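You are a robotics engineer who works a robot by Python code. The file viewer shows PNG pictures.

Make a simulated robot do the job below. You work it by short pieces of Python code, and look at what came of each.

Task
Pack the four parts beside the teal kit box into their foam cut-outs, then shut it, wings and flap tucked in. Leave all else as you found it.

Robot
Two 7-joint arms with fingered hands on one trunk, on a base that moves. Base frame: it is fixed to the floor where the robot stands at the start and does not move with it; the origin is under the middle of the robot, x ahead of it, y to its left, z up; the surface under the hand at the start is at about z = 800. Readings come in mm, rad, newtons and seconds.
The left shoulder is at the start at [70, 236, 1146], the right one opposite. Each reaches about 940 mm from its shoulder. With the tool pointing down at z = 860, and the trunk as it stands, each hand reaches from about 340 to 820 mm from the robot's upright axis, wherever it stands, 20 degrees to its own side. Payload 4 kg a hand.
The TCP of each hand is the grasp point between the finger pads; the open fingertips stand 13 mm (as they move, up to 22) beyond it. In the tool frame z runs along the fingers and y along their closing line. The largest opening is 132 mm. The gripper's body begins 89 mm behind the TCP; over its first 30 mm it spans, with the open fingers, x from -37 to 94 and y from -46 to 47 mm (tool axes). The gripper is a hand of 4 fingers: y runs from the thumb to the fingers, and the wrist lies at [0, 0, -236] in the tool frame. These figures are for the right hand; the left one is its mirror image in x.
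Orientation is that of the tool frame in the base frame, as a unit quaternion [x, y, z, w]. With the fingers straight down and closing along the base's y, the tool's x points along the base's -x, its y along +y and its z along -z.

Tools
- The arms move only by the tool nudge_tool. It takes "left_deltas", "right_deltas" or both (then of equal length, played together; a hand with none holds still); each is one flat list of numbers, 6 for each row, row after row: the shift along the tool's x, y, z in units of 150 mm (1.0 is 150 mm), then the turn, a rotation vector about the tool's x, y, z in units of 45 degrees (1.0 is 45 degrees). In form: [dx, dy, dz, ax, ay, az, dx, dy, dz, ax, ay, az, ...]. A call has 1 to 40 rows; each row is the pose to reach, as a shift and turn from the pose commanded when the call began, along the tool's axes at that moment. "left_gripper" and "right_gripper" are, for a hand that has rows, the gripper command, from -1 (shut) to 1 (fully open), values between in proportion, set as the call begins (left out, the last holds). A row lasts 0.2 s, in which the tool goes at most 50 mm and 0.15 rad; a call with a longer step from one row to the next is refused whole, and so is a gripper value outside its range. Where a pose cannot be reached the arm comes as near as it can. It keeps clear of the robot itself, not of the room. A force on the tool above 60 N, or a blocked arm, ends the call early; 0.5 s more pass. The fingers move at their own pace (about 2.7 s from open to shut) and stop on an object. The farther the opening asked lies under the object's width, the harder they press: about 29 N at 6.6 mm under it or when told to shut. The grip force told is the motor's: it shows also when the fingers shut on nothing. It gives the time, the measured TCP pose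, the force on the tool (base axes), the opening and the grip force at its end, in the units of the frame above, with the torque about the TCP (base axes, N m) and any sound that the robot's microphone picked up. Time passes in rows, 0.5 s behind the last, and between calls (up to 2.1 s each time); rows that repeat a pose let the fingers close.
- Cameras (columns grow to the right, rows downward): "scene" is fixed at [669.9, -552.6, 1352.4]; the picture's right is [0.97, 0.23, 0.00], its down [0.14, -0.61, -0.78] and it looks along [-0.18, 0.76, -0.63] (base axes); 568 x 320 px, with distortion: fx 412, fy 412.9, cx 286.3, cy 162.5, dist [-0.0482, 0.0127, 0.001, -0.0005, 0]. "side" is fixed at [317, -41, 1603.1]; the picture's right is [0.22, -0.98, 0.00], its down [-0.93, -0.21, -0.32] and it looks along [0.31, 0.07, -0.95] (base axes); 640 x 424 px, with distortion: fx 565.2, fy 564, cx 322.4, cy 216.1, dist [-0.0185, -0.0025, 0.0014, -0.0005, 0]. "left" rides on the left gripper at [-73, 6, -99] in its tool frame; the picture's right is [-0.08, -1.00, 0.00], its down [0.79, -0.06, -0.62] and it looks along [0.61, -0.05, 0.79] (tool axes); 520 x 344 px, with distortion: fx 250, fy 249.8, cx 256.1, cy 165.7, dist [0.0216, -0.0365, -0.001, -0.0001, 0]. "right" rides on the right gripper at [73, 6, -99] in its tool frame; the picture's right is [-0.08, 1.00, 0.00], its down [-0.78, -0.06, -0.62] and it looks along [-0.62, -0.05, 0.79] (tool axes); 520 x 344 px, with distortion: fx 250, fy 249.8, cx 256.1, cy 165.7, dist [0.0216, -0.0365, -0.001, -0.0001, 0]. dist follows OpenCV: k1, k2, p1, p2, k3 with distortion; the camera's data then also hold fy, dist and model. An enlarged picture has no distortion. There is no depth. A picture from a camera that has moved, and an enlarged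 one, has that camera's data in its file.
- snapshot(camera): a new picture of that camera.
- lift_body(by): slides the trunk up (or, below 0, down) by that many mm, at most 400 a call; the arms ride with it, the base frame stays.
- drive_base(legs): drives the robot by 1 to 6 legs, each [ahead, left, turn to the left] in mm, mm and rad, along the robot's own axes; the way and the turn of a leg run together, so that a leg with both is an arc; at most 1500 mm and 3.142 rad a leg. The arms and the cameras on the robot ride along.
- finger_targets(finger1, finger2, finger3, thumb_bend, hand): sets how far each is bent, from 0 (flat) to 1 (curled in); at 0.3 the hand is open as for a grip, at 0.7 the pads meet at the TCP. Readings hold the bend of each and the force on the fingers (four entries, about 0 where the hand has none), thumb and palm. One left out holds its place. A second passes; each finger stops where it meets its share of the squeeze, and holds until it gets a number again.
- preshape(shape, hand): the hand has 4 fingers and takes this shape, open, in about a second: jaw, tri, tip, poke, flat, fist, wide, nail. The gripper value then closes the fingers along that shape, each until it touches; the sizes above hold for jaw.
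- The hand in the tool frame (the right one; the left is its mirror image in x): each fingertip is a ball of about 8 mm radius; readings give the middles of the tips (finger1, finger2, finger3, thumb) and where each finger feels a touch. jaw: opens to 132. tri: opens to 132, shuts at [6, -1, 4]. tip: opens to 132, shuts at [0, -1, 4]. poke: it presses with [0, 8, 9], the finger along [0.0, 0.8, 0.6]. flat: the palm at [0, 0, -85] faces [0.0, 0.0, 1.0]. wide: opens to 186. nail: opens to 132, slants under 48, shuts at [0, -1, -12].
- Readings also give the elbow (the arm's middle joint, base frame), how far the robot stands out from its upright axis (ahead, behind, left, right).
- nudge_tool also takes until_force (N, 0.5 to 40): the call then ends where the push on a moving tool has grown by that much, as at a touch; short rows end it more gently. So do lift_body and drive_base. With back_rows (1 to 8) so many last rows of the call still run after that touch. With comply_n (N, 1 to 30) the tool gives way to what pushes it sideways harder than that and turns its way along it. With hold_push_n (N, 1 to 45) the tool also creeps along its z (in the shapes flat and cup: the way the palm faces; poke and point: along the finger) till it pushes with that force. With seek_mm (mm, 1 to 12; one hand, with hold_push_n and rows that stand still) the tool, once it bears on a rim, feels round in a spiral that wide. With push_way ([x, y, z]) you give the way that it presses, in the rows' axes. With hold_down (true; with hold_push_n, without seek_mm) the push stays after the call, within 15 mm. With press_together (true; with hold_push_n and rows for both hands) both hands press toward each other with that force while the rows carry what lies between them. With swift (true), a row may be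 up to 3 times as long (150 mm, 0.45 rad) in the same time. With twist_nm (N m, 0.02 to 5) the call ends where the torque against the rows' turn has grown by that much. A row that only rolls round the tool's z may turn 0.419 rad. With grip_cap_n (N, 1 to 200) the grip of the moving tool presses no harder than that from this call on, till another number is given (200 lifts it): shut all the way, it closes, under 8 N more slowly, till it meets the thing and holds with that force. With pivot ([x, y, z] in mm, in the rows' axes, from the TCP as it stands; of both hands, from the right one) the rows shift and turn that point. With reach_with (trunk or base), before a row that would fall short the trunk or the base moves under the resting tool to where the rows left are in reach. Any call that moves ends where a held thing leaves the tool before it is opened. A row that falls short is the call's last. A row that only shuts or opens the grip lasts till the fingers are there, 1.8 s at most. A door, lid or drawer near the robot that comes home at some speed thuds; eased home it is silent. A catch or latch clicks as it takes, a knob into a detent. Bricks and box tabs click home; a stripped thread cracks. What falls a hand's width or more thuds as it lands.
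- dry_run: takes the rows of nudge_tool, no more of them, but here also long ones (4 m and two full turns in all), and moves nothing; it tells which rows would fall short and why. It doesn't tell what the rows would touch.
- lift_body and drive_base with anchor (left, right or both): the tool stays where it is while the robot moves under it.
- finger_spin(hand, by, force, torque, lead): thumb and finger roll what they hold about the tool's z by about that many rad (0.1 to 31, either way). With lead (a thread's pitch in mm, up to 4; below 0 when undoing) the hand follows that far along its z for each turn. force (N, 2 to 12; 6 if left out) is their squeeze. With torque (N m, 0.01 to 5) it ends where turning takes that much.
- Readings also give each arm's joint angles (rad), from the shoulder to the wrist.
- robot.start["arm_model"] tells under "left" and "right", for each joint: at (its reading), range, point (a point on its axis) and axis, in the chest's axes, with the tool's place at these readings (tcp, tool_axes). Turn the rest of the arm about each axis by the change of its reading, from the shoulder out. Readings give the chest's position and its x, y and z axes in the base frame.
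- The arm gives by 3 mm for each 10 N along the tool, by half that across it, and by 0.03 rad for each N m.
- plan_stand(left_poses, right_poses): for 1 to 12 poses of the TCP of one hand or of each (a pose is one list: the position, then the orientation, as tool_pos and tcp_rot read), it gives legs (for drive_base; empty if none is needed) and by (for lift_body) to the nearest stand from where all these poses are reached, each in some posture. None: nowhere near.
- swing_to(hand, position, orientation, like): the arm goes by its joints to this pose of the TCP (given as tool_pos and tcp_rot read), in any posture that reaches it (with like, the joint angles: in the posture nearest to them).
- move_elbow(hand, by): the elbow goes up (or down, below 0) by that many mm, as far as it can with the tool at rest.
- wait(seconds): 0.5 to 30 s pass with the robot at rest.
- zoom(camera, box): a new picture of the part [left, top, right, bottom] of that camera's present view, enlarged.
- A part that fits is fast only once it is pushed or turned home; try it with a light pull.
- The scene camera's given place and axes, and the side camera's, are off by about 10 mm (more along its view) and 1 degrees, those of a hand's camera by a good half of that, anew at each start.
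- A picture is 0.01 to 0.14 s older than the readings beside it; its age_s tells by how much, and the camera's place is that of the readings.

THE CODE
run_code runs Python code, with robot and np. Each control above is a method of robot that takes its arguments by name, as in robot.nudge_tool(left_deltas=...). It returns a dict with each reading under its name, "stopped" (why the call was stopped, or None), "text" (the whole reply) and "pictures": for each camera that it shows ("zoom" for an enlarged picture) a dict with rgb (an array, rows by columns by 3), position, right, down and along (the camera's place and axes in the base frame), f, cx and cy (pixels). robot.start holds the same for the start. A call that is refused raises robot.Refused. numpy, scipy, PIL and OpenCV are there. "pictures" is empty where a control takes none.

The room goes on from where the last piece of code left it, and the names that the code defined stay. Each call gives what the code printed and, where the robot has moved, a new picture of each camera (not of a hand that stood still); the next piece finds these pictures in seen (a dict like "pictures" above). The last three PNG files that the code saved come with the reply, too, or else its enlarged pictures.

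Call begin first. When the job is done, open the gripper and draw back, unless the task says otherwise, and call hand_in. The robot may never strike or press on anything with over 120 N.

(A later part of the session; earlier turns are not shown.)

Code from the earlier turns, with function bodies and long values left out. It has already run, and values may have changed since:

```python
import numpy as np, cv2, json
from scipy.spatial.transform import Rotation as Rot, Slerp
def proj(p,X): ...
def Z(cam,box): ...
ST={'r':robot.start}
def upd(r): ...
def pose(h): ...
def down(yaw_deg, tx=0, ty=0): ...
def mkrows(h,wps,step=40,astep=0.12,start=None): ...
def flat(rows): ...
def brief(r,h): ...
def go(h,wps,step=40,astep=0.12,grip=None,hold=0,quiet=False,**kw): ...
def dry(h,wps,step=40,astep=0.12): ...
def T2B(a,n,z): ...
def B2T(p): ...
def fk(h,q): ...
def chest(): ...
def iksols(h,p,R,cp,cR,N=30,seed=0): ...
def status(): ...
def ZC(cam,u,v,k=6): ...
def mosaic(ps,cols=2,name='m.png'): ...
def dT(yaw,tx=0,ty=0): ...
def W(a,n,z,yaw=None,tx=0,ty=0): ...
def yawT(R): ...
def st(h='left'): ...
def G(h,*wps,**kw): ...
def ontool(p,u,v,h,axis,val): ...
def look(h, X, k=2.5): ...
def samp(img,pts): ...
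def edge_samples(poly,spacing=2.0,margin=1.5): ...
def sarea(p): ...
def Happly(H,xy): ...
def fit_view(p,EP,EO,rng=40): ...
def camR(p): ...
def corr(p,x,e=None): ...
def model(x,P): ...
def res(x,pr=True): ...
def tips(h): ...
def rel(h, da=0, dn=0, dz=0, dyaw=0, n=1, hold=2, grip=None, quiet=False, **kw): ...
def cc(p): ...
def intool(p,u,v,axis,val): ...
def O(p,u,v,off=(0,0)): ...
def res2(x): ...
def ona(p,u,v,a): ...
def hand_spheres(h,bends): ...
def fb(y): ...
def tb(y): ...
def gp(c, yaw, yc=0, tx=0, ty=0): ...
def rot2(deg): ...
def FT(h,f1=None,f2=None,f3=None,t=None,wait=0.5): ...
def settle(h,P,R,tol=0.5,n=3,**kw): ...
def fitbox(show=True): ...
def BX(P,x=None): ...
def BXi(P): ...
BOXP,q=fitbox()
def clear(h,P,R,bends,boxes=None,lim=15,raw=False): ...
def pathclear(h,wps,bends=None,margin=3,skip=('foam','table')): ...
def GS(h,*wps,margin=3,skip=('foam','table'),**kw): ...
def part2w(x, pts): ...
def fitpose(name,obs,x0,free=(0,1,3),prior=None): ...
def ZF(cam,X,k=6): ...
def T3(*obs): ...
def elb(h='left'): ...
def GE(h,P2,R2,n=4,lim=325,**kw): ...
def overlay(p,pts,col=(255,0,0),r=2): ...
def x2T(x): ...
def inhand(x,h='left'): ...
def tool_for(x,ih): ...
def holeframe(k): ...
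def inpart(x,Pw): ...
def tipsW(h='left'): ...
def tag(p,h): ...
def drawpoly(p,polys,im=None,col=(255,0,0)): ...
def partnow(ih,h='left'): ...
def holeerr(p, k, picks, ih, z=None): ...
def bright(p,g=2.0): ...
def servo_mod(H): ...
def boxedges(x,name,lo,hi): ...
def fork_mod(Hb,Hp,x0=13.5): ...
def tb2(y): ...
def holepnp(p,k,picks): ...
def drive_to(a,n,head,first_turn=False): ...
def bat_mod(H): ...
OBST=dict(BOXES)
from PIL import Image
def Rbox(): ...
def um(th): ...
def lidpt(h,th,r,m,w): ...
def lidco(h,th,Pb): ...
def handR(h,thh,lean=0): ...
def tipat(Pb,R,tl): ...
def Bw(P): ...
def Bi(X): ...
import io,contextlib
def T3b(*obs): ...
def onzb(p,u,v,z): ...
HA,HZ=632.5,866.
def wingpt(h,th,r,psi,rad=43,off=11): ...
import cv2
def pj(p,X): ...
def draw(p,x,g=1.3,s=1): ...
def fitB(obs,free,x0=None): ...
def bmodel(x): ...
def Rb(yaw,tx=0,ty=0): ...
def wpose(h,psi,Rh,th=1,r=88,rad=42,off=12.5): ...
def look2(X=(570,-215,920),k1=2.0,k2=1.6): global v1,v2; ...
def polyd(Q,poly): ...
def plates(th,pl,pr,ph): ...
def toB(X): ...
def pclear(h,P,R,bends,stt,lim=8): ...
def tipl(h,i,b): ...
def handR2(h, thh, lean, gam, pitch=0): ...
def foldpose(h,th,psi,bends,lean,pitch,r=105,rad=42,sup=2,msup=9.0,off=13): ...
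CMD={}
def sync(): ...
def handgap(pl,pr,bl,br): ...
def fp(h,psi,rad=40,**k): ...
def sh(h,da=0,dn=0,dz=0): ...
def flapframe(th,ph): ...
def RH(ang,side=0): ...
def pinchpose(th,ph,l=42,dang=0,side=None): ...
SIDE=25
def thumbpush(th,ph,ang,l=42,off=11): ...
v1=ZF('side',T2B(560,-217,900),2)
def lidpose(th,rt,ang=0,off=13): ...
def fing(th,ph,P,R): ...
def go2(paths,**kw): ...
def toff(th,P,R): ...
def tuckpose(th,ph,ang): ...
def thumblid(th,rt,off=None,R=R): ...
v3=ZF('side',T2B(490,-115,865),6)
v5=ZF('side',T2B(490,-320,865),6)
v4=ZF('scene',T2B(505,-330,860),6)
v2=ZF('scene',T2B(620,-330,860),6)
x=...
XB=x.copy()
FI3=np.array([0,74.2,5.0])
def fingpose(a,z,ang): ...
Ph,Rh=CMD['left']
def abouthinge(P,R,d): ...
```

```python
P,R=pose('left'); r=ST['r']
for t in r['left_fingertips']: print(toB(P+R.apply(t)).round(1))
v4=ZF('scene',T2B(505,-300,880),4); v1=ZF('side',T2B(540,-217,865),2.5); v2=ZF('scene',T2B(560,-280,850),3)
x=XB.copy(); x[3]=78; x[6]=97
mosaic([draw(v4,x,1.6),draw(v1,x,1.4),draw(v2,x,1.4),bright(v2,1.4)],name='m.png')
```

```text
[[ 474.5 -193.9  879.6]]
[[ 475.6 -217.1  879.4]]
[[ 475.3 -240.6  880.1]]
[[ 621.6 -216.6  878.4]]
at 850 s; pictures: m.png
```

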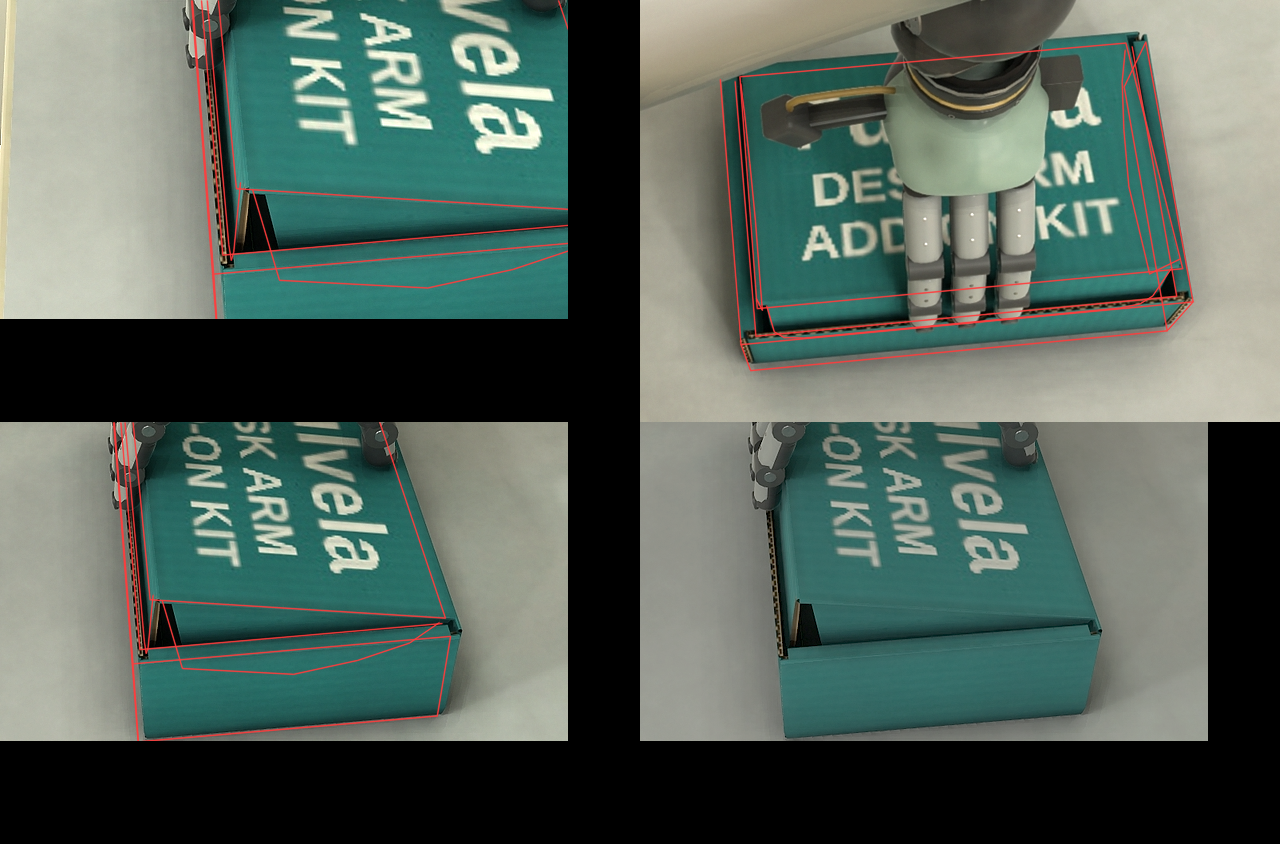

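```python
x=fitB([(v1,'FLt',(741-640,339)),(v1,'FRt',(1193-640,297)),(v1,'BRt',(1147-640,33)),(v2,'FRt',(140,659-422)),(v2,'BRt',(461,632-422)),(v2,'FRb',(145,737-422)),(v2,'Rlid',(157,601-422))],[0,1,2,3],x)
XB=x.copy(); BOXP[:]=x[:3]
sync(); P,R=CMD['left']
for t in r['left_fingertips']: print(toB(P+R.apply(t)).round(1))
FI4=np.array([0,70.9,5.0]); TH4=np.array([0,-73,4.0])
# thumb down 2.5 mm, fingers stay, then squeeze
Pf=P+R.apply(FI4); R2=Rot.from_rotvec(Rbox().apply([0,1,0])*np.radians(1.3))*R
go2({'left':[(Pf-R2.apply(FI4)+Rbox().apply([1.0,0,0]),R2)]},step=2,astep=0.015,hold=2)
go2({'left':[CMD['left']]},hold=4,grips={'left':0.85})
v4=ZF('scene',T2B(505,-300,880),4); v1=ZF('side',T2B(540,-217,865),2.5)
mosaic([draw(v4,x,1.6),draw(v1,x,1.4)],name='m.png')
```

```text
x [ 6.6  3.6  0.1 78.8 91.  93.  97. ] res [-1.5 -1.4 -2.2 -2.6 -3.6  2.4  0.7  3.2 -3.2  2.4  0.4  3.1  0.1  0. ]
[[ 470.6 -194.2  879.6]]
[[ 471.7 -217.4  879.4]]
[[ 471.3 -240.9  880.1]]
[[ 617.7 -217.1  878.4]]
left err [-0.9 -1.6  1.1] 0.7 Fbox [-0.4  1.5  5. ] ff [0.5, 0.8, 0.5, 0.0, 5.4, 0.1] bend [0.31, 0.31, 0.31, 0.32] elb [ 421.    6. 1318.]
left err [-0.9 -1.3  3.2] 1.1 Fbox [-2.9  1.4  8. ] ff [0.1, 0.2, 0.6, 0.0, 7.6, 0.1] bend [0.33, 0.33, 0.33, 0.34] elb [ 420.   10. 1317.]
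at 853 s; pictures: scene, left, side, m.png
```

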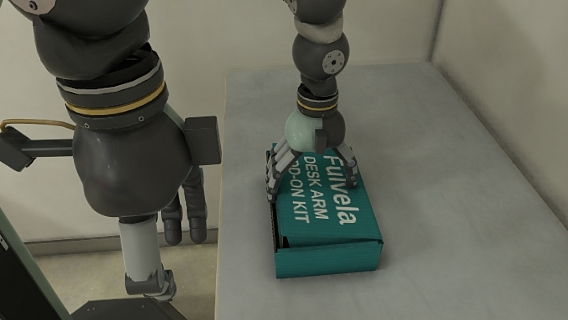

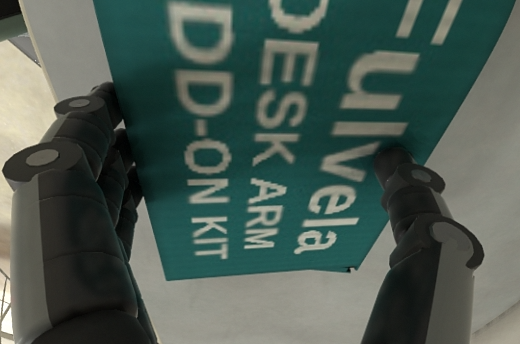

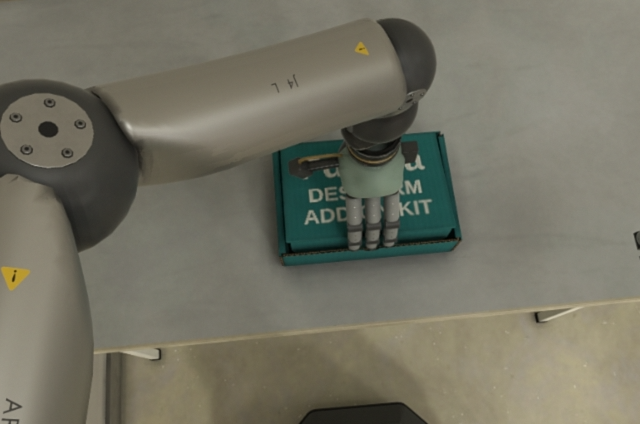

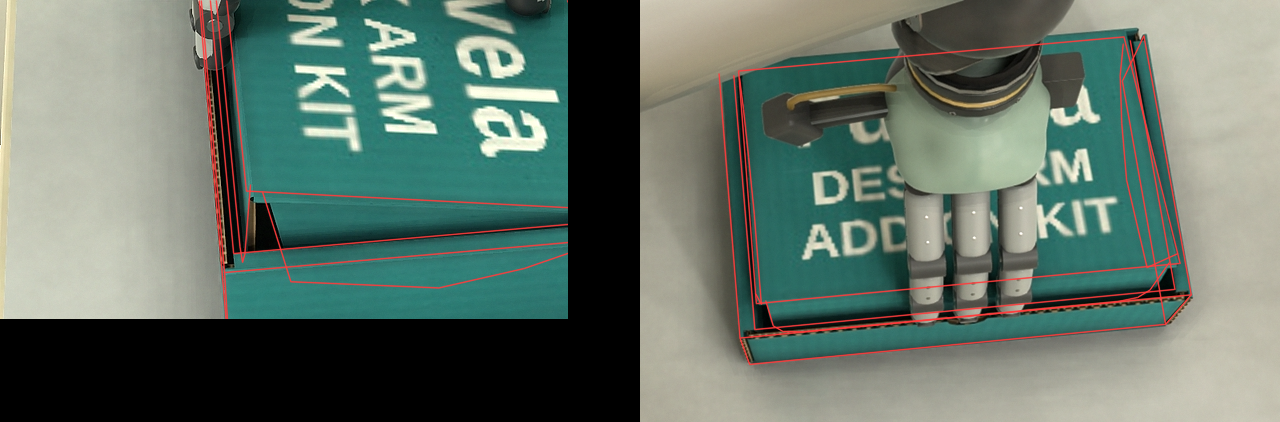

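```python
P,R=CMD['left']; FI4=np.array([0,69,5.0])
Pf=P+R.apply(FI4); R2=Rot.from_rotvec(Rbox().apply([0,1,0])*np.radians(-2.0))*R
P2=Pf-R2.apply(FI4)+Rbox().apply([0.5,0,0])
try:
    go2({'left':[(P2,R2)]},step=2,astep=0.015,hold=2)
    wp=[]
    for d in (3,6,9,12):
        Pq_,Rq_=abouthinge(P2,R2,d); wp.append((Pq_+Rbox().apply([0.25*d,0,0]),Rq_))
    go2({'left':wp},step=2,astep=0.015,hold=3)
except RuntimeError as e: print(e)
P,R=pose('left')
for t in ST['r']['left_fingertips']: print(toB(P+R.apply(t)).round(1))
v4=ZF('scene',T2B(505,-300,890),4); v1=ZF('side',T2B(540,-217,865),2.5)
x=XB.copy(); x[3]=66; x[6]=98
mosaic([draw(v4,x,1.6),draw(v1,x,1.4)],name='m.png')
```

```text
left err [-1.5 -1.2  0.8] 0.3 Fbox [-0.8 -0.5  1.5] ff [0.0, 0.3, 0.6, 0.0, 0.9, 0.1] bend [0.33, 0.34, 0.34, 0.33] elb [ 419.   10. 1316.]
left err [-0.4 -0.3 -0.2] 0.5 Fbox [-1.1  1.2  3.4] ff [0.5, 0.8, 1.1, 0.0, 1.9, 0.0] bend [0.33, 0.33, 0.33, 0.33] elb [ 415.  -34. 1316.]
[[ 482.2 -192.9  912. ]]
[[ 482.9 -216.5  912. ]]
[[ 483.5 -239.8  912.2]]
[[ 618.9 -217.2  882.7]]
at 858 s; pictures: scene, left, side, m.png
```

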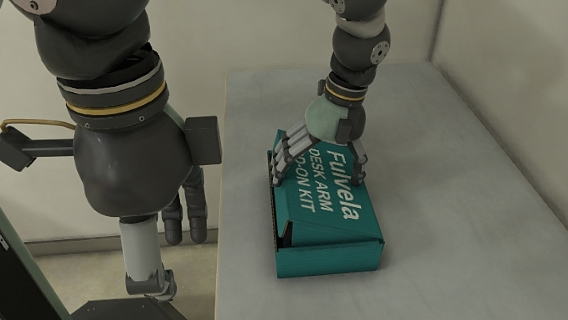

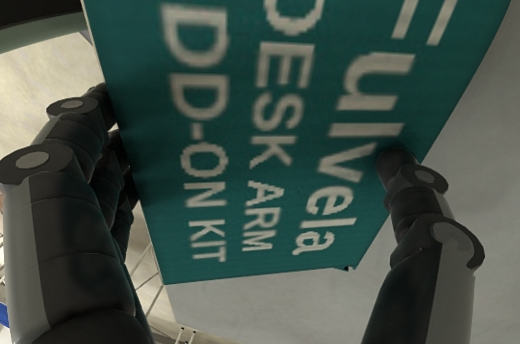

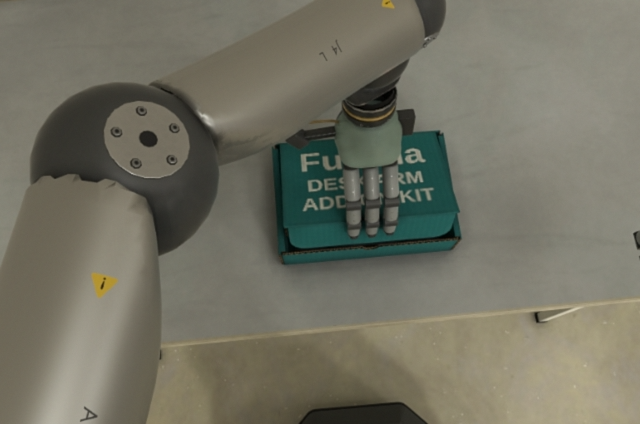

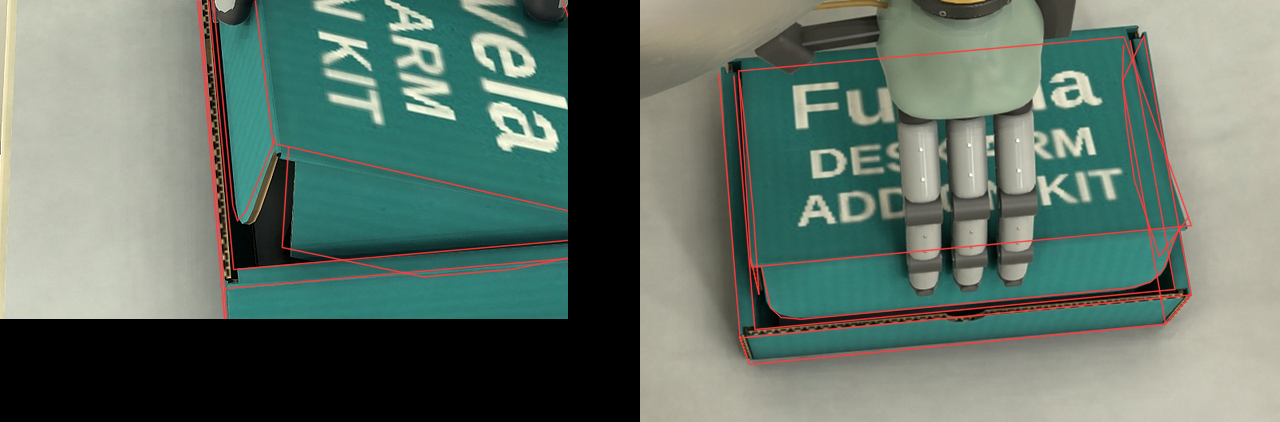

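```python
P2,R2=CMD['left']
try:
    wp=[]
    for d in (4,8):
        Pq_,Rq_=abouthinge(P2,R2,d); wp.append((Pq_+Rbox().apply([0.1*d,0,0.2*d]),Rq_))
    go2({'left':wp},step=2,astep=0.015,hold=2)
except RuntimeError as e: print(e)
P,R=CMD['left']
go2({'left':[(P+Rbox().apply([-4,0,4]),R)]},step=2,hold=3,grips={'left':1.0})
go2({'left':[(P+Rbox().apply([-12,0,30]),R),(P+Rbox().apply([-12,0,110]),RH(0,0))]},step=12,hold=3)
v4=ZF('scene',T2B(505,-300,900),4); v1=ZF('side',T2B(540,-217,865),2.5)
x=XB.copy(); x[3]=58; x[6]=92
mosaic([draw(v4,x,1.6),draw(v1,x,1.4)],name='m.png')
```

```text
left err [-0.3 -1.  -1.2] 0.2 Fbox [ 0.1 -0.   0.9] ff [0.0, 0.5, 0.7, 0.0, 1.0, 0.0] bend [0.33, 0.33, 0.33, 0.33] elb [ 399.  -97. 1309.]
left err [-0.8 -0.5 -1.3] 0.2 Fbox [-0.   0.6  0.4] ff [0.0, 0.0, 0.0, 0.0, 0.0, 0.1] bend [0.3, 0.3, 0.3, 0.29] elb [ 400.  -90. 1316.]
left err [-0.4 -0.7 -0.7] 0.4 Fbox [ 1.  -0.3 -0.4] ff [0.0, 0.0, 0.0, 0.0, 0.0, 0.1] bend [0.3, 0.3, 0.3, 0.29] elb [ 417.   29. 1420.]
at 866 s; pictures: scene, left, side, m.png
```

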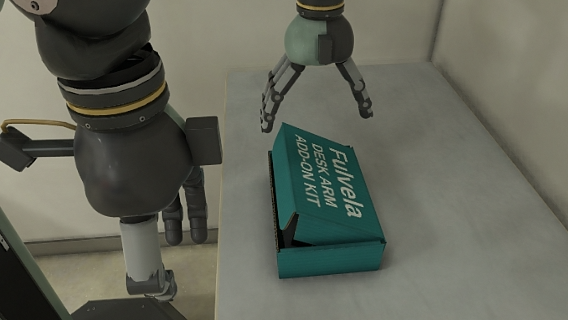

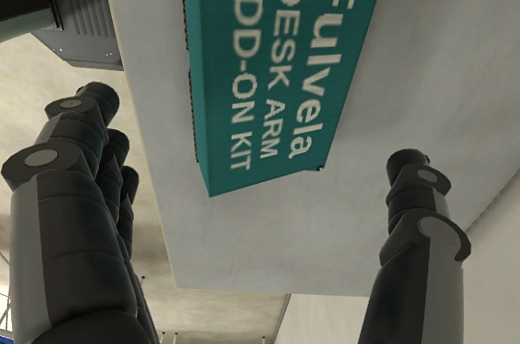

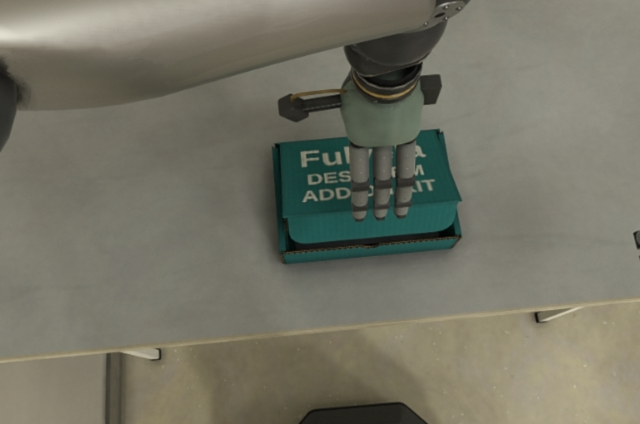

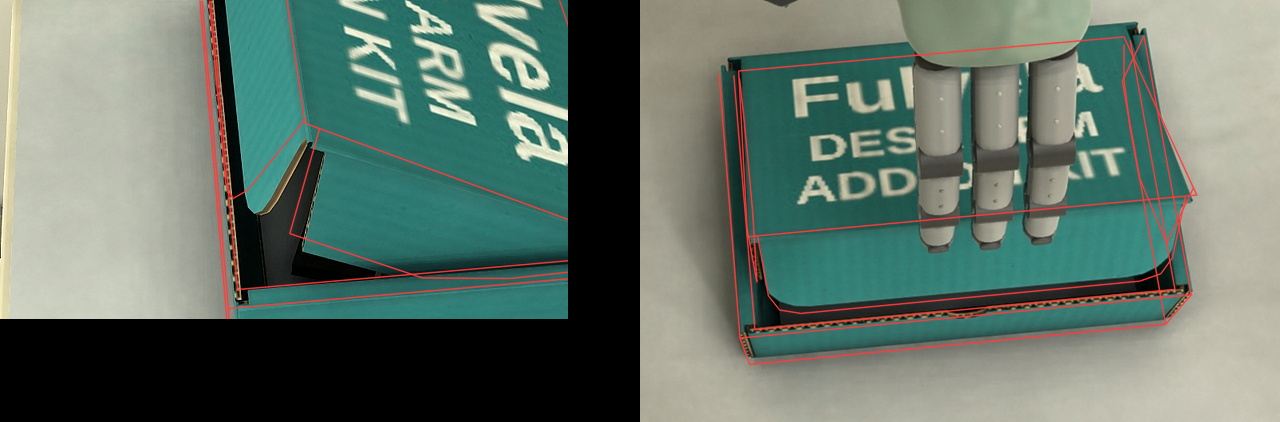

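```python
LL=153.; FL=57.
x=fitB([(v1,'FLt',(741-640,334)),(v1,'FRt',(1191-640,291)),(v1,'BRt',(1147-640,25)),(v4,'FRt',(235,305)),(v4,'Rlid',(307,141)),(v1,'Rlid',(1192-640,199)),(v4,'Rtip',(303,250)),(v1,'Lf3',(805-640,306)),(v4,'Rf3',(246,205)),(v4,'Rf0',(305,146))],[0,1,2,3,5,6],x)
XB=x.copy(); BOXP[:]=x[:3]
C,e,nr=flapframe(x[3],x[6]); print('crease',C,'tip',C+FL*e)
bl=[.48]*4; FI5=tipl('left',1,.48); print(FI5)
def liftpose(a,z,ang=70,n=-210):
    R=RH(ang,SIDE); return (Bw([a,n,z])-R.apply(FI5),R)
def holdpose(th,r=95,off=9.5,n=-228):
    u,mm=um(th); R=handR('right',0,0); return (Bw(np.array([HA,n,HZ])+r*u-(1+off)*mm)-R.apply([23,74,5]),R)
def liftarc(th,ph,deep=11):
    C,e,nr=flapframe(th,ph); T_=C+FL*e; return liftpose(T_[0]+deep,T_[2]-9.5)
lp=[(np.array(T2B(560,-217,1070)),RH(35,15)),liftpose(455,985),liftpose(450,876),liftpose(484,876),liftarc(55,95),liftarc(55,65),liftarc(55,35)]
dry('left',lp)
hp=holdpose(55); print(B2T(hp[0]))
dry('right',[(hp[0]+[0,0,120],hp[1]),hp])
print(pclear('right',*hp,[.3]*4,(55,91,93,95),15))
for p_,s_ in zip(lp,[(x[3],x[6])]*4+[(55,95),(55,65),(55,35)]):
    print(pclear('left',*p_,bl,(s_[0],91,93,s_[1]),6),handgap(p_,hp,bl,[.3]*4))
mosaic([draw(v4,x,1.6),draw(v1,x,1.4)],name='m.png')
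```

```text
x [11.3  2.2  0.5 61.8 91.  93.9 97.2] res [ 1.4 -3.7  1.4 -6.3 -3.6  2.   7.9  6.  -6.2  1.7  4.5  3.3 -1.8  0.2 -1.7 -0.1  0.4 -2.1 -2.7 -8.2]
crease [ 498.111 -217.     939.141] tip [ 477.72  -217.     885.913]
[ 0.  44.8  5. ]
left hand would fall short: row 16, 17 (row 16: joint 3, 5 at its end (1 is at the shoulder); short by 13.0 mm and 0.0 rad; another posture of the arm reaches the last pose; with reach_with the robot looks for a place from which the rows are in reach)
left fingertips at the last pose, as now bent (base frame): [[507.0, -33.0, 914.0], [505.0, -55.0, 917.0], [503.0, -78.0, 920.0], [552.0, -39.0, 1058.0]]
[ 595.698 -299.602  934.091]
right hand would fall short: row 8, 9, 10, 11 (row 8: the arm would meet the other arm; short by 27.0 mm and 0.0 rad; another posture of the arm reaches the last pose; with reach_with the robot looks for a place from which the rows are in reach)
right fingertips at the last pose, as now bent (base frame): [[629.0, -80.0, 929.0], [651.0, -73.0, 928.0], [673.0, -67.0, 929.0], [668.0, -126.0, 930.0]]
{'lid/f1tip': -0.5, 'lid/f2tip': 12.7}
{} 28.8
{} 66.4
{} 64.0
{'flap/f1': -1.4, 'flap/f1tip': -0.8, 'flap/f2': 2.7, 'flap/f2tip': -3.4, 'flap/f3tip': -5.8, 'front/f1': -0.3, 'front/f1tip': 0.4, 'front/f2': 5.3, 'front/f2tip': 3.1, 'front/f3tip': 5.8} 32.1
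{'flap/f1': -2.8, 'flap/f1tip': -1.1, 'flap/f2': -1.8, 'flap/f2tip': -4.0, 'flap/f3': 5.7, 'flap/f3tip': -6.5} 29.9
{'flap/f1': -1.9, 'flap/f1tip': 0.2, 'flap/f2': -1.9, 'flap/f2tip': -3.0, 'flap/f3': 4.8, 'flap/f3tip': -5.7} 51.1
{'flap/f1': -0.4, 'flap/f1tip': 1.3, 'flap/f2': -1.1, 'flap/f2tip': -1.6, 'flap/f3': 4.7, 'flap/f3tip': -4.2} 60.2
at 866 s; pictures: scene, side, m.png
```

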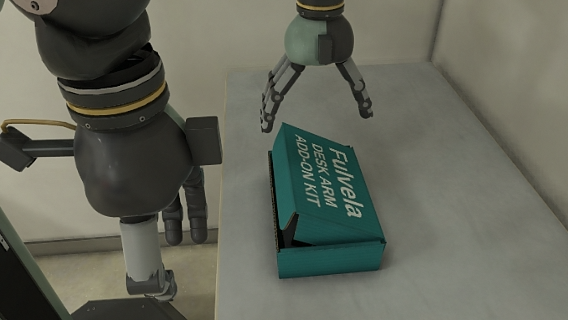

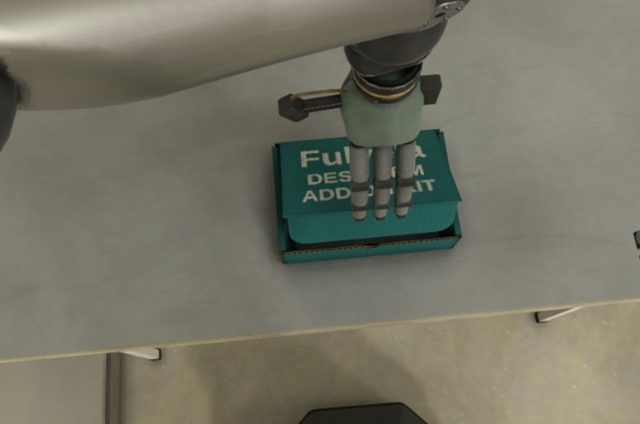

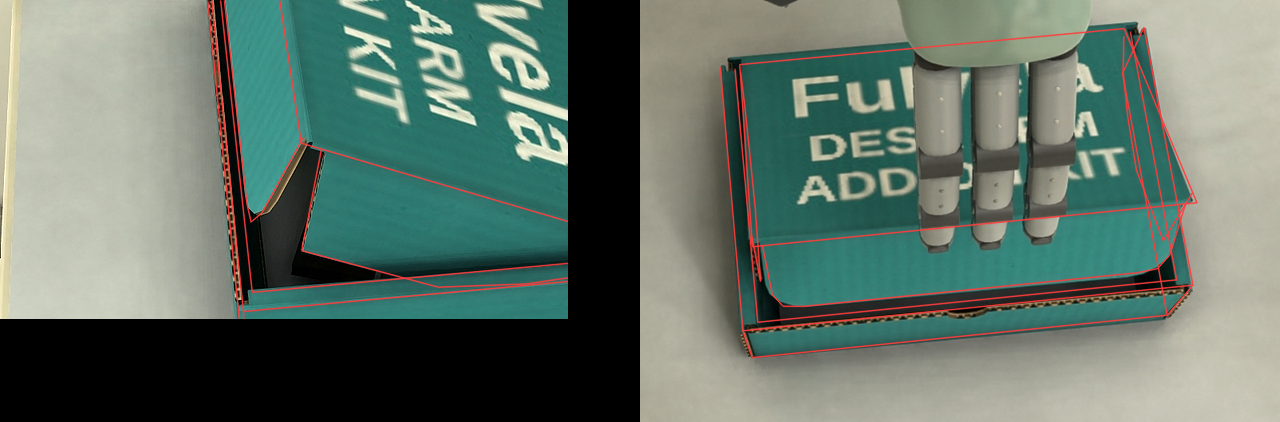

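```python
def RY(ang,yaw): return Rot.from_euler('z',-yaw,degrees=True)*RH(ang,0)
F1=tipl('left',0,.48)
def liftpose(a,z,ang=70,yaw=25,n=-215):
    R=RY(ang,yaw); return (Bw([a,n,z])-R.apply(F1),R)
def liftarc(th,ph,deep=11,**k):
    C,e,nr=flapframe(th,ph); T_=C+FL*e; return liftpose(T_[0]+deep,T_[2]-9.5,**k)
def qdry(h,p):
    with contextlib.redirect_stdout(io.StringIO()): t=dry(h,p)['text']
    return t.split('\n')[0][:150]
for dz in (0,120):
  for yaw in (20,35):
    for ang in (62,72):
        k=dict(ang=ang,yaw=yaw)
        lp=[(np.array(T2B(560,-217,1070)),RY(35,yaw/2)),liftpose(470,985,**k),liftpose(455,876,**k),liftpose(487,876,**k),liftarc(55,95,**k),liftarc(55,65,**k),liftarc(55,35,**k)]
        print(dz,yaw,ang,qdry('left',[(P+[0,0,dz],R) for P,R in lp]))
```

```text
0 20 62 left hand would fall short: row 12, 13, 14 (row 12: the arm would meet the robot's body; short by 33.0 mm and 0.017 rad; another posture of the arm re
0 20 72 left hand would fall short: row 11, 12, 13, 14, 15, 16, 17, 18, 19 (row 11: the arm would meet the robot's body; short by 8.0 mm and 0.07 rad; another
0 35 62 every row is in reach
0 35 72 left hand would fall short: row 11 (row 11: joint 3 at its end (1 is at the shoulder); short by 12.0 mm and 0.087 rad; another posture of the arm reac
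120 20 62 left hand would fall short: row 13, 14 (row 13: the arm would meet the robot's body; short by 24.0 mm and 0.0 rad; another posture of the arm reaches 
120 20 72 left hand would fall short: row 12, 13, 14, 15, 16, 17, 18, 19 (row 12: joint 5 at its end (1 is at the shoulder); short by 15.0 mm and 0.105 rad; ano
120 35 62 every row is in reach
120 35 72 left hand would fall short: row 12 (row 12: joint 4 at its end (1 is at the shoulder); short by 13.0 mm and 0.105 rad; another posture of the arm reac
at 866 s; pictures: scene, side
```

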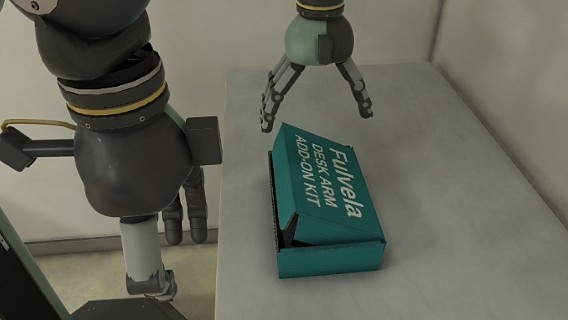

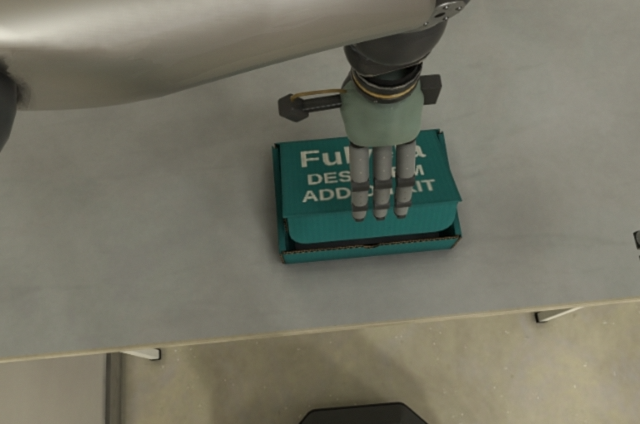

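```python
for da in (70,100):
  for yaw in (15,25,35):
    for ang in (66,76):
        k=dict(ang=ang,yaw=yaw)
        lp=[(np.array(T2B(560,-217,1070)),RY(35,yaw/2)),liftpose(470,985,**k),liftpose(455,876,**k),liftpose(487,876,**k),liftarc(55,95,**k),liftarc(55,65,**k),liftarc(55,35,**k)]
        print(da,yaw,ang,qdry('left',[(P+np.array(T2B(da,0,0)),R) for P,R in lp])[:110])
print(OBST)
```

```text
70 15 66 every row is in reach
70 15 76 every row is in reach
70 25 66 every row is in reach
70 25 76 left hand would fall short: row 12 (row 12: joint 3 at its end (1 is at the shoulder); short by 5.0 mm and 0.0
70 35 66 every row is in reach
70 35 76 every row is in reach
100 15 66 every row is in reach
100 15 76 left hand would fall short: row 17, 18 (row 17: joint 3 at its end (1 is at the shoulder); short by 29.0 mm an
100 25 66 every row is in reach
100 25 76 every row is in reach
100 35 66 every row is in reach
100 35 76 every row is in reach
{'front': ([472, -343, 800], [477, -92, 865]), 'left': ([472, -101, 800], [633, -92, 867]), 'right': ([472, -343, 800], [633, -334, 867]), 'lid': ([629, -335, 800], [634, -100, 1081]), 'wingL': ([629, -104, 885], [634, -50, 1000]), 'wingR': ([629, -384, 885], [634, -330, 1000]), 'foam': ([477, -334, 800], [629, -101, 822.8]), 'table': ([388, -830, 700], [1030, 375, 800.3]), 'wall': ([-500, 440, 0], [2000, 500, 2000]), 'forkN': ([565, -305, 800], [576, -262, 831]), 'forkB': ([573, -266, 800], [602, -232, 835]), 'sens': ([503, -185, 800], [545, -138, 835])}
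at 866 s; pictures: scene, side
```

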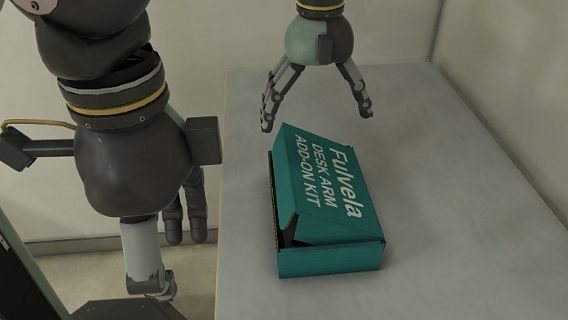

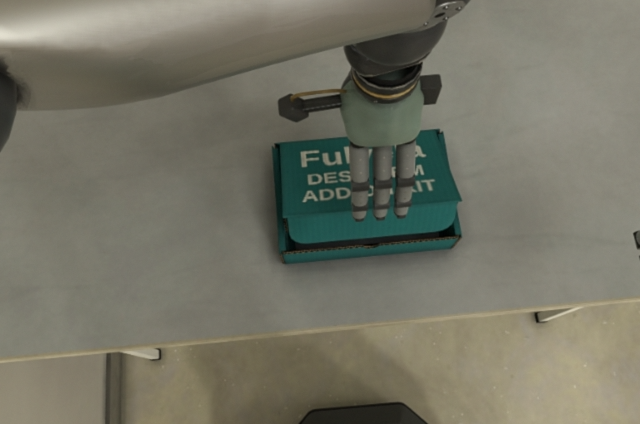

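```python
Pr,Rr0=pose('right')
Pl_=np.array(T2B(430,-540,1120))
p_=[(Pl_,dT(60)),(Pl_,dT(120)),(Pl_,Rot.from_rotvec(np.array(T2B(0,1,0))*np.radians(20))*dT(160))]
print(qdry('right',p_))
sync()
go2({'right':p_[:2]},step=30,astep=0.11,hold=0)
go2({'right':p_[2:]},step=30,astep=0.11,hold=3)
pr=robot.snapshot(camera='right')['pictures']['right']
print(B2T(pr['along']))
im=pr['rgb'].copy()
for a_ in (-290,-400,-600):
    for n_ in (-500,-350,-200,-50,100):
        uv=np.array(proj(pr,np.array(T2B(a_,n_,0.)))).ravel()[:2]; cv2.circle(im,(int(uv[0]),int(uv[1])),3,(255,0,0),-1)
Image.fromarray(im).resize((1040,688)).save('r.png')
```

```text
every row is in reach
right err [-0.9  1.4  0.2] 0.2 Fbox [ 0.3 -0.7  0.2] ff [0.0, 0.0, 0.1, 0.0, 0.0, 0.1] bend [0.59, 0.59, 0.59, 0.59] elb [ 216. -733. 1472.]
right err [ 0.8  2.2 -0.4] 0.1 Fbox [ 0.3  0.6 -0.6] ff [0.1, 0.0, 0.0, 0.1, 0.1, 0.1] bend [0.59, 0.59, 0.59, 0.59] elb [ 284. -663. 1508.]
[-0.797  0.256 -0.547]
at 873 s; pictures: scene, right, side, r.png
```

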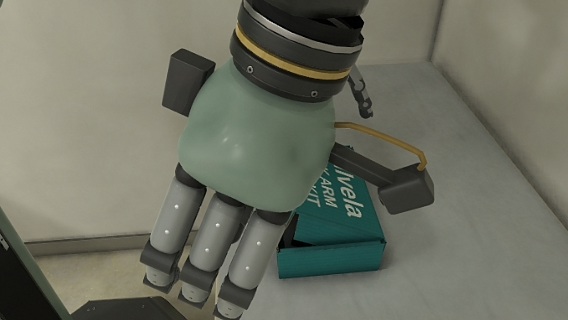

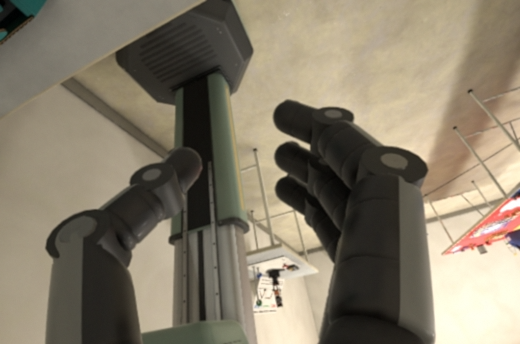

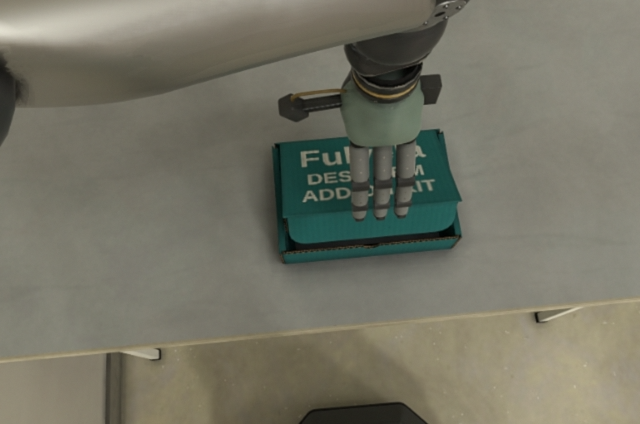

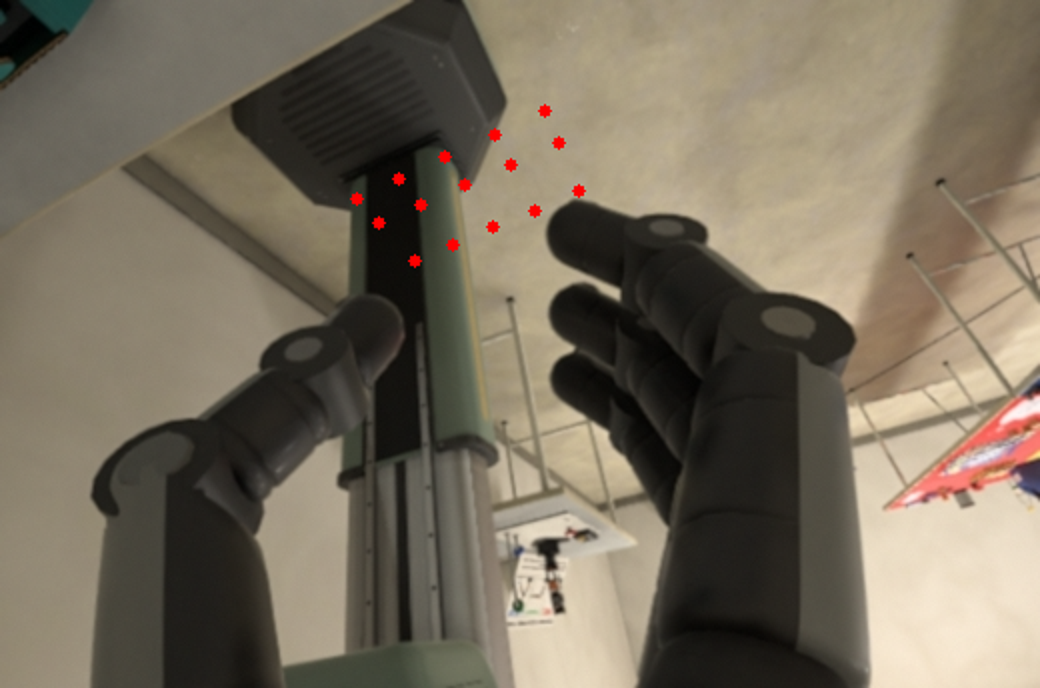

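```python
go2({'right':[(Pl_,dT(120)),(Pl_,dT(60))]},step=30,astep=0.11,hold=0)
go2({'right':[(np.array(T2B(520,-500,1080)),dT(0))]},step=30,astep=0.11,hold=1,grips={'right':1.0})
r=robot.drive_base(legs=[[-85,0,0]]); upd(r); print(r['stopped']); status(); sync()
k=dict(ang=72,yaw=25)
lp=[(np.array(T2B(520,-217,1060)),RY(35,12)),liftpose(455,985,**k),liftpose(452,876,**k),liftpose(487,876,**k),liftarc(55,95,**k),liftarc(55,65,**k),liftarc(55,35,**k)]
print(qdry('left',lp))
hp=holdpose(55)
for p_,s_ in zip(lp,[(XB[3],XB[6])]*4+[(55,95),(55,65),(55,35)]):
    print(pclear('left',*p_,bl,(s_[0],91,93,s_[1]),6),handgap(p_,hp,bl,[.3]*4))
```

```text
right err [ 0.9  2.2 -0.7] 0.3 Fbox [-0.4 -0.2  0.4] ff [0.0, 0.0, 0.0, 0.0, 0.0, 0.0] bend [0.59, 0.59, 0.59, 0.59] elb [ 220. -731. 1470.]
right err [1.  2.5 0.6] 0.4 Fbox [ 0.8 -0.6 -0.2] ff [0.0, 0.0, 0.0, 0.0, 0.0, 0.0] bend [0.3, 0.3, 0.3, 0.3] elb [ 299. -675. 1464.]
None
base [-17.4, -219.0, 0.3] T [ -84.223 -202.904    0.   ] chest [-13.2, -219.5, 1346.3] out [638.0, 288.0, 311.0, 550.0]
left tcpT [ 465.444 -213.373 1022.7  ] elbowT [ 331.457   32.148 1419.1  ] q [1.817, 0.093, -1.974, 1.436, -1.222, 0.291, -0.211]
right tcpT [ 434.361 -497.053 1081.6  ] elbowT [ 214.326 -672.337 1463.6  ] q [2.103, 0.796, -2.176, 1.841, -1.267, 0.29, 0.965]
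left hand would fall short: row 12 (row 12: joint 3 at its end (1 is at the shoulder); short by 9.0 mm and 0.087 rad; another posture of the arm reach
{} 25.4
{} 40.4
{} 70.4
{'flap/f1': 0.0, 'flap/f1tip': -3.6, 'flap/f2tip': -2.9, 'flap/f3tip': 1.5, 'front/f1': 3.8, 'front/f1tip': 3.2, 'front/f2tip': 2.5, 'front/f3tip': 3.4} 40.4
{'flap/f1': -1.9, 'flap/f1tip': -4.0, 'flap/f2tip': -3.3, 'flap/f3tip': -0.2} 36.3
{'flap/f1': -2.0, 'flap/f1tip': -3.0, 'flap/f2tip': -2.3, 'flap/f3tip': -0.1} 36.1
{'flap/f1': -1.1, 'flap/f1tip': -1.5, 'flap/f2tip': -0.8, 'flap/f3tip': 0.9} 28.9
at 882 s; pictures: scene, right, left, side
```

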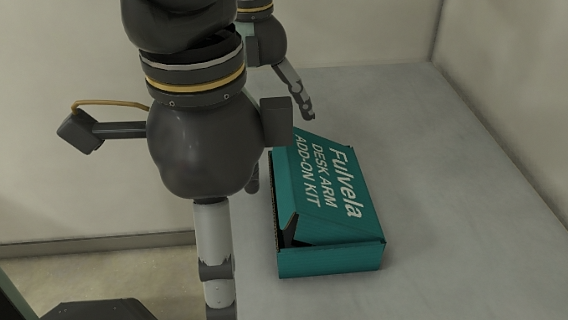

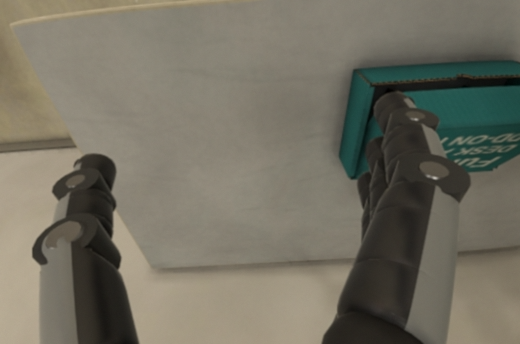

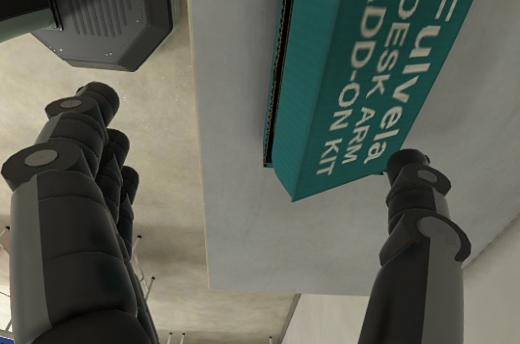

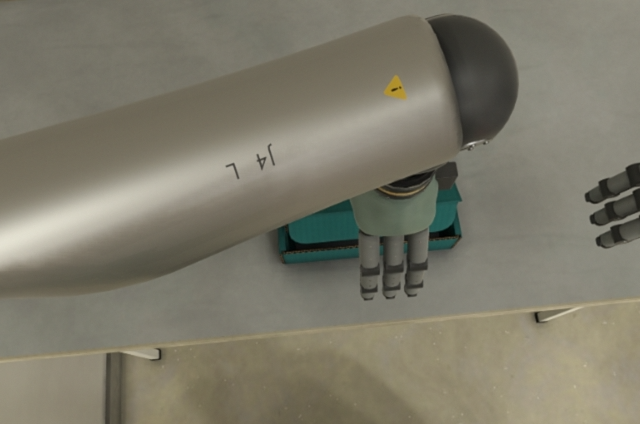

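```python
best=None
for yaw,ang in ((25,72),(30,72),(35,72),(25,68),(30,68)):
  k=dict(ang=ang,yaw=yaw)
  tail=[liftpose(452,876,**k),liftpose(487,876,**k),liftarc(55,95,**k),liftarc(55,65,**k),liftarc(55,35,**k)]
  for nm,head in (('A',[(np.array(T2B(520,-217,1060)),RY(35,yaw)),liftpose(455,985,**k)]),('B',[(np.array(T2B(480,-217,1030)),RY(35,yaw)),liftpose(440,930,ang=50,yaw=yaw),liftpose(445,900,**k)]),('C',[(np.array(T2B(560,-217,1060)),RY(40,yaw)),liftpose(540,1010,**k),liftpose(455,985,**k)])):
    t=qdry('left',head+tail); print(yaw,ang,nm,t[:100])
    if best is None and 'every' in t: best=(k,head,tail)
print(best[0])
```

```text
25 72 A every row is in reach
25 72 B every row is in reach
25 72 C every row is in reach
30 72 A every row is in reach
30 72 B every row is in reach
30 72 C every row is in reach
35 72 A every row is in reach
35 72 B every row is in reach
35 72 C every row is in reach
25 68 A every row is in reach
25 68 B every row is in reach
25 68 C every row is in reach
30 68 A every row is in reach
30 68 B every row is in reach
30 68 C every row is in reach
{'ang': 72, 'yaw': 25}
at 882 s; pictures: scene, side
```

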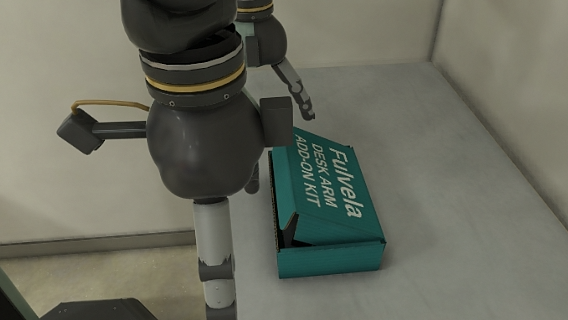

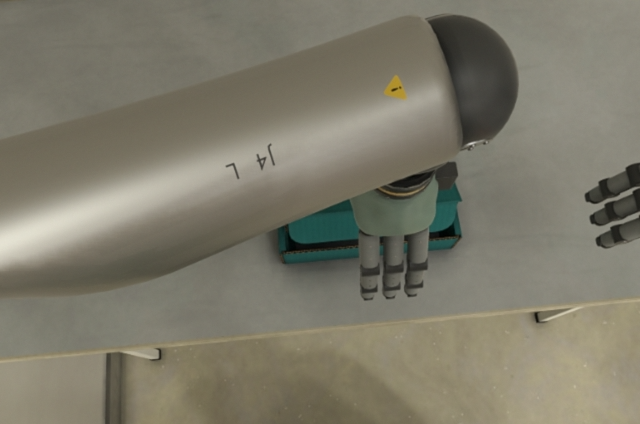

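```python
k,head,tail=best
go2({'left':head[:1]},step=20,astep=0.07,hold=0,grips={'left':0.1})
go2({'left':head[1:]},step=15,astep=0.05,hold=1)
go2({'left':tail[:1]},step=10,hold=2)
print(ST['r']['left_fingertips']); status()
hp=holdpose(55)
go2({'right':[(hp[0]+np.array(T2B(0,-40,110)),hp[1]),(hp[0]+[0,0,40],hp[1])]},step=25,hold=1)
go2({'right':[hp]},step=6,hold=2)
v4=ZF('scene',T2B(490,-280,900),4); v1=ZF('side',T2B(500,-217,880),4)
mosaic([draw(v4,XB,1.6),draw(v1,XB,1.4)],name='m.png')
```

```text
left err [1.9 1.4 0.9] 0.2 Fbox [0.3 0.1 1.3] ff [0.0, 0.0, 0.0, 0.0, 0.0, 0.0] bend [0.48, 0.48, 0.48, 0.48] elb [ 316.  114. 1438.]
left err [2.4 1.3 0.9] 0.1 Fbox [-1.1 -0.6  0.9] ff [0.0, 0.1, 0.0, 0.0, 0.1, 0.0] bend [0.48, 0.48, 0.48, 0.48] elb [ 299.  145. 1240.]
left err [2.4 0.1 1. ] 0.2 Fbox [-0.8 -0.6 -0.4] ff [0.0, 0.0, 0.0, 0.0, 0.1, 0.1] bend [0.48, 0.48, 0.48, 0.48] elb [ 254.  142. 1148.]
[[-22.8, 44.2, 4.9], [0.2, 43.5, 5.5], [23.3, 43.6, 4.8], [0.1, -46.0, 3.9]]
base [-17.0, -218.9, 0.3] T [ -83.812 -202.933    0.   ] chest [-11.8, -219.6, 1345.9] out [579.0, 288.0, 426.0, 550.0]
left tcpT [ 464.431 -238.174  921.2  ] elbowT [ 253.871  142.21  1147.8  ] q [0.981, 0.407, -2.185, 1.768, 1.103, -0.836, -2.258]
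right tcpT [ 434.766 -496.132 1080.4  ] elbowT [ 215.441 -669.229 1465.4  ] q [2.105, 0.794, -2.18, 1.84, -1.264, 0.291, 0.965]
right err [ 0.3 -0.7 -0.3] 0.3 Fbox [-0.  -0.7  0. ] ff [0.1, 0.1, 0.0, 0.0, 0.0, 0.1] bend [0.3, 0.3, 0.3, 0.3] elb [ 328. -413. 1368.]
right err [ 2.3 -0.3 -1. ] 0.3 Fbox [-0.5  0.4 -0.3] ff [0.1, 0.0, 0.1, 0.0, 0.0, 0.1] bend [0.3, 0.3, 0.3, 0.3] elb [ 333. -402. 1336.]
at 898 s; pictures: scene, right, left, side, m.png
```

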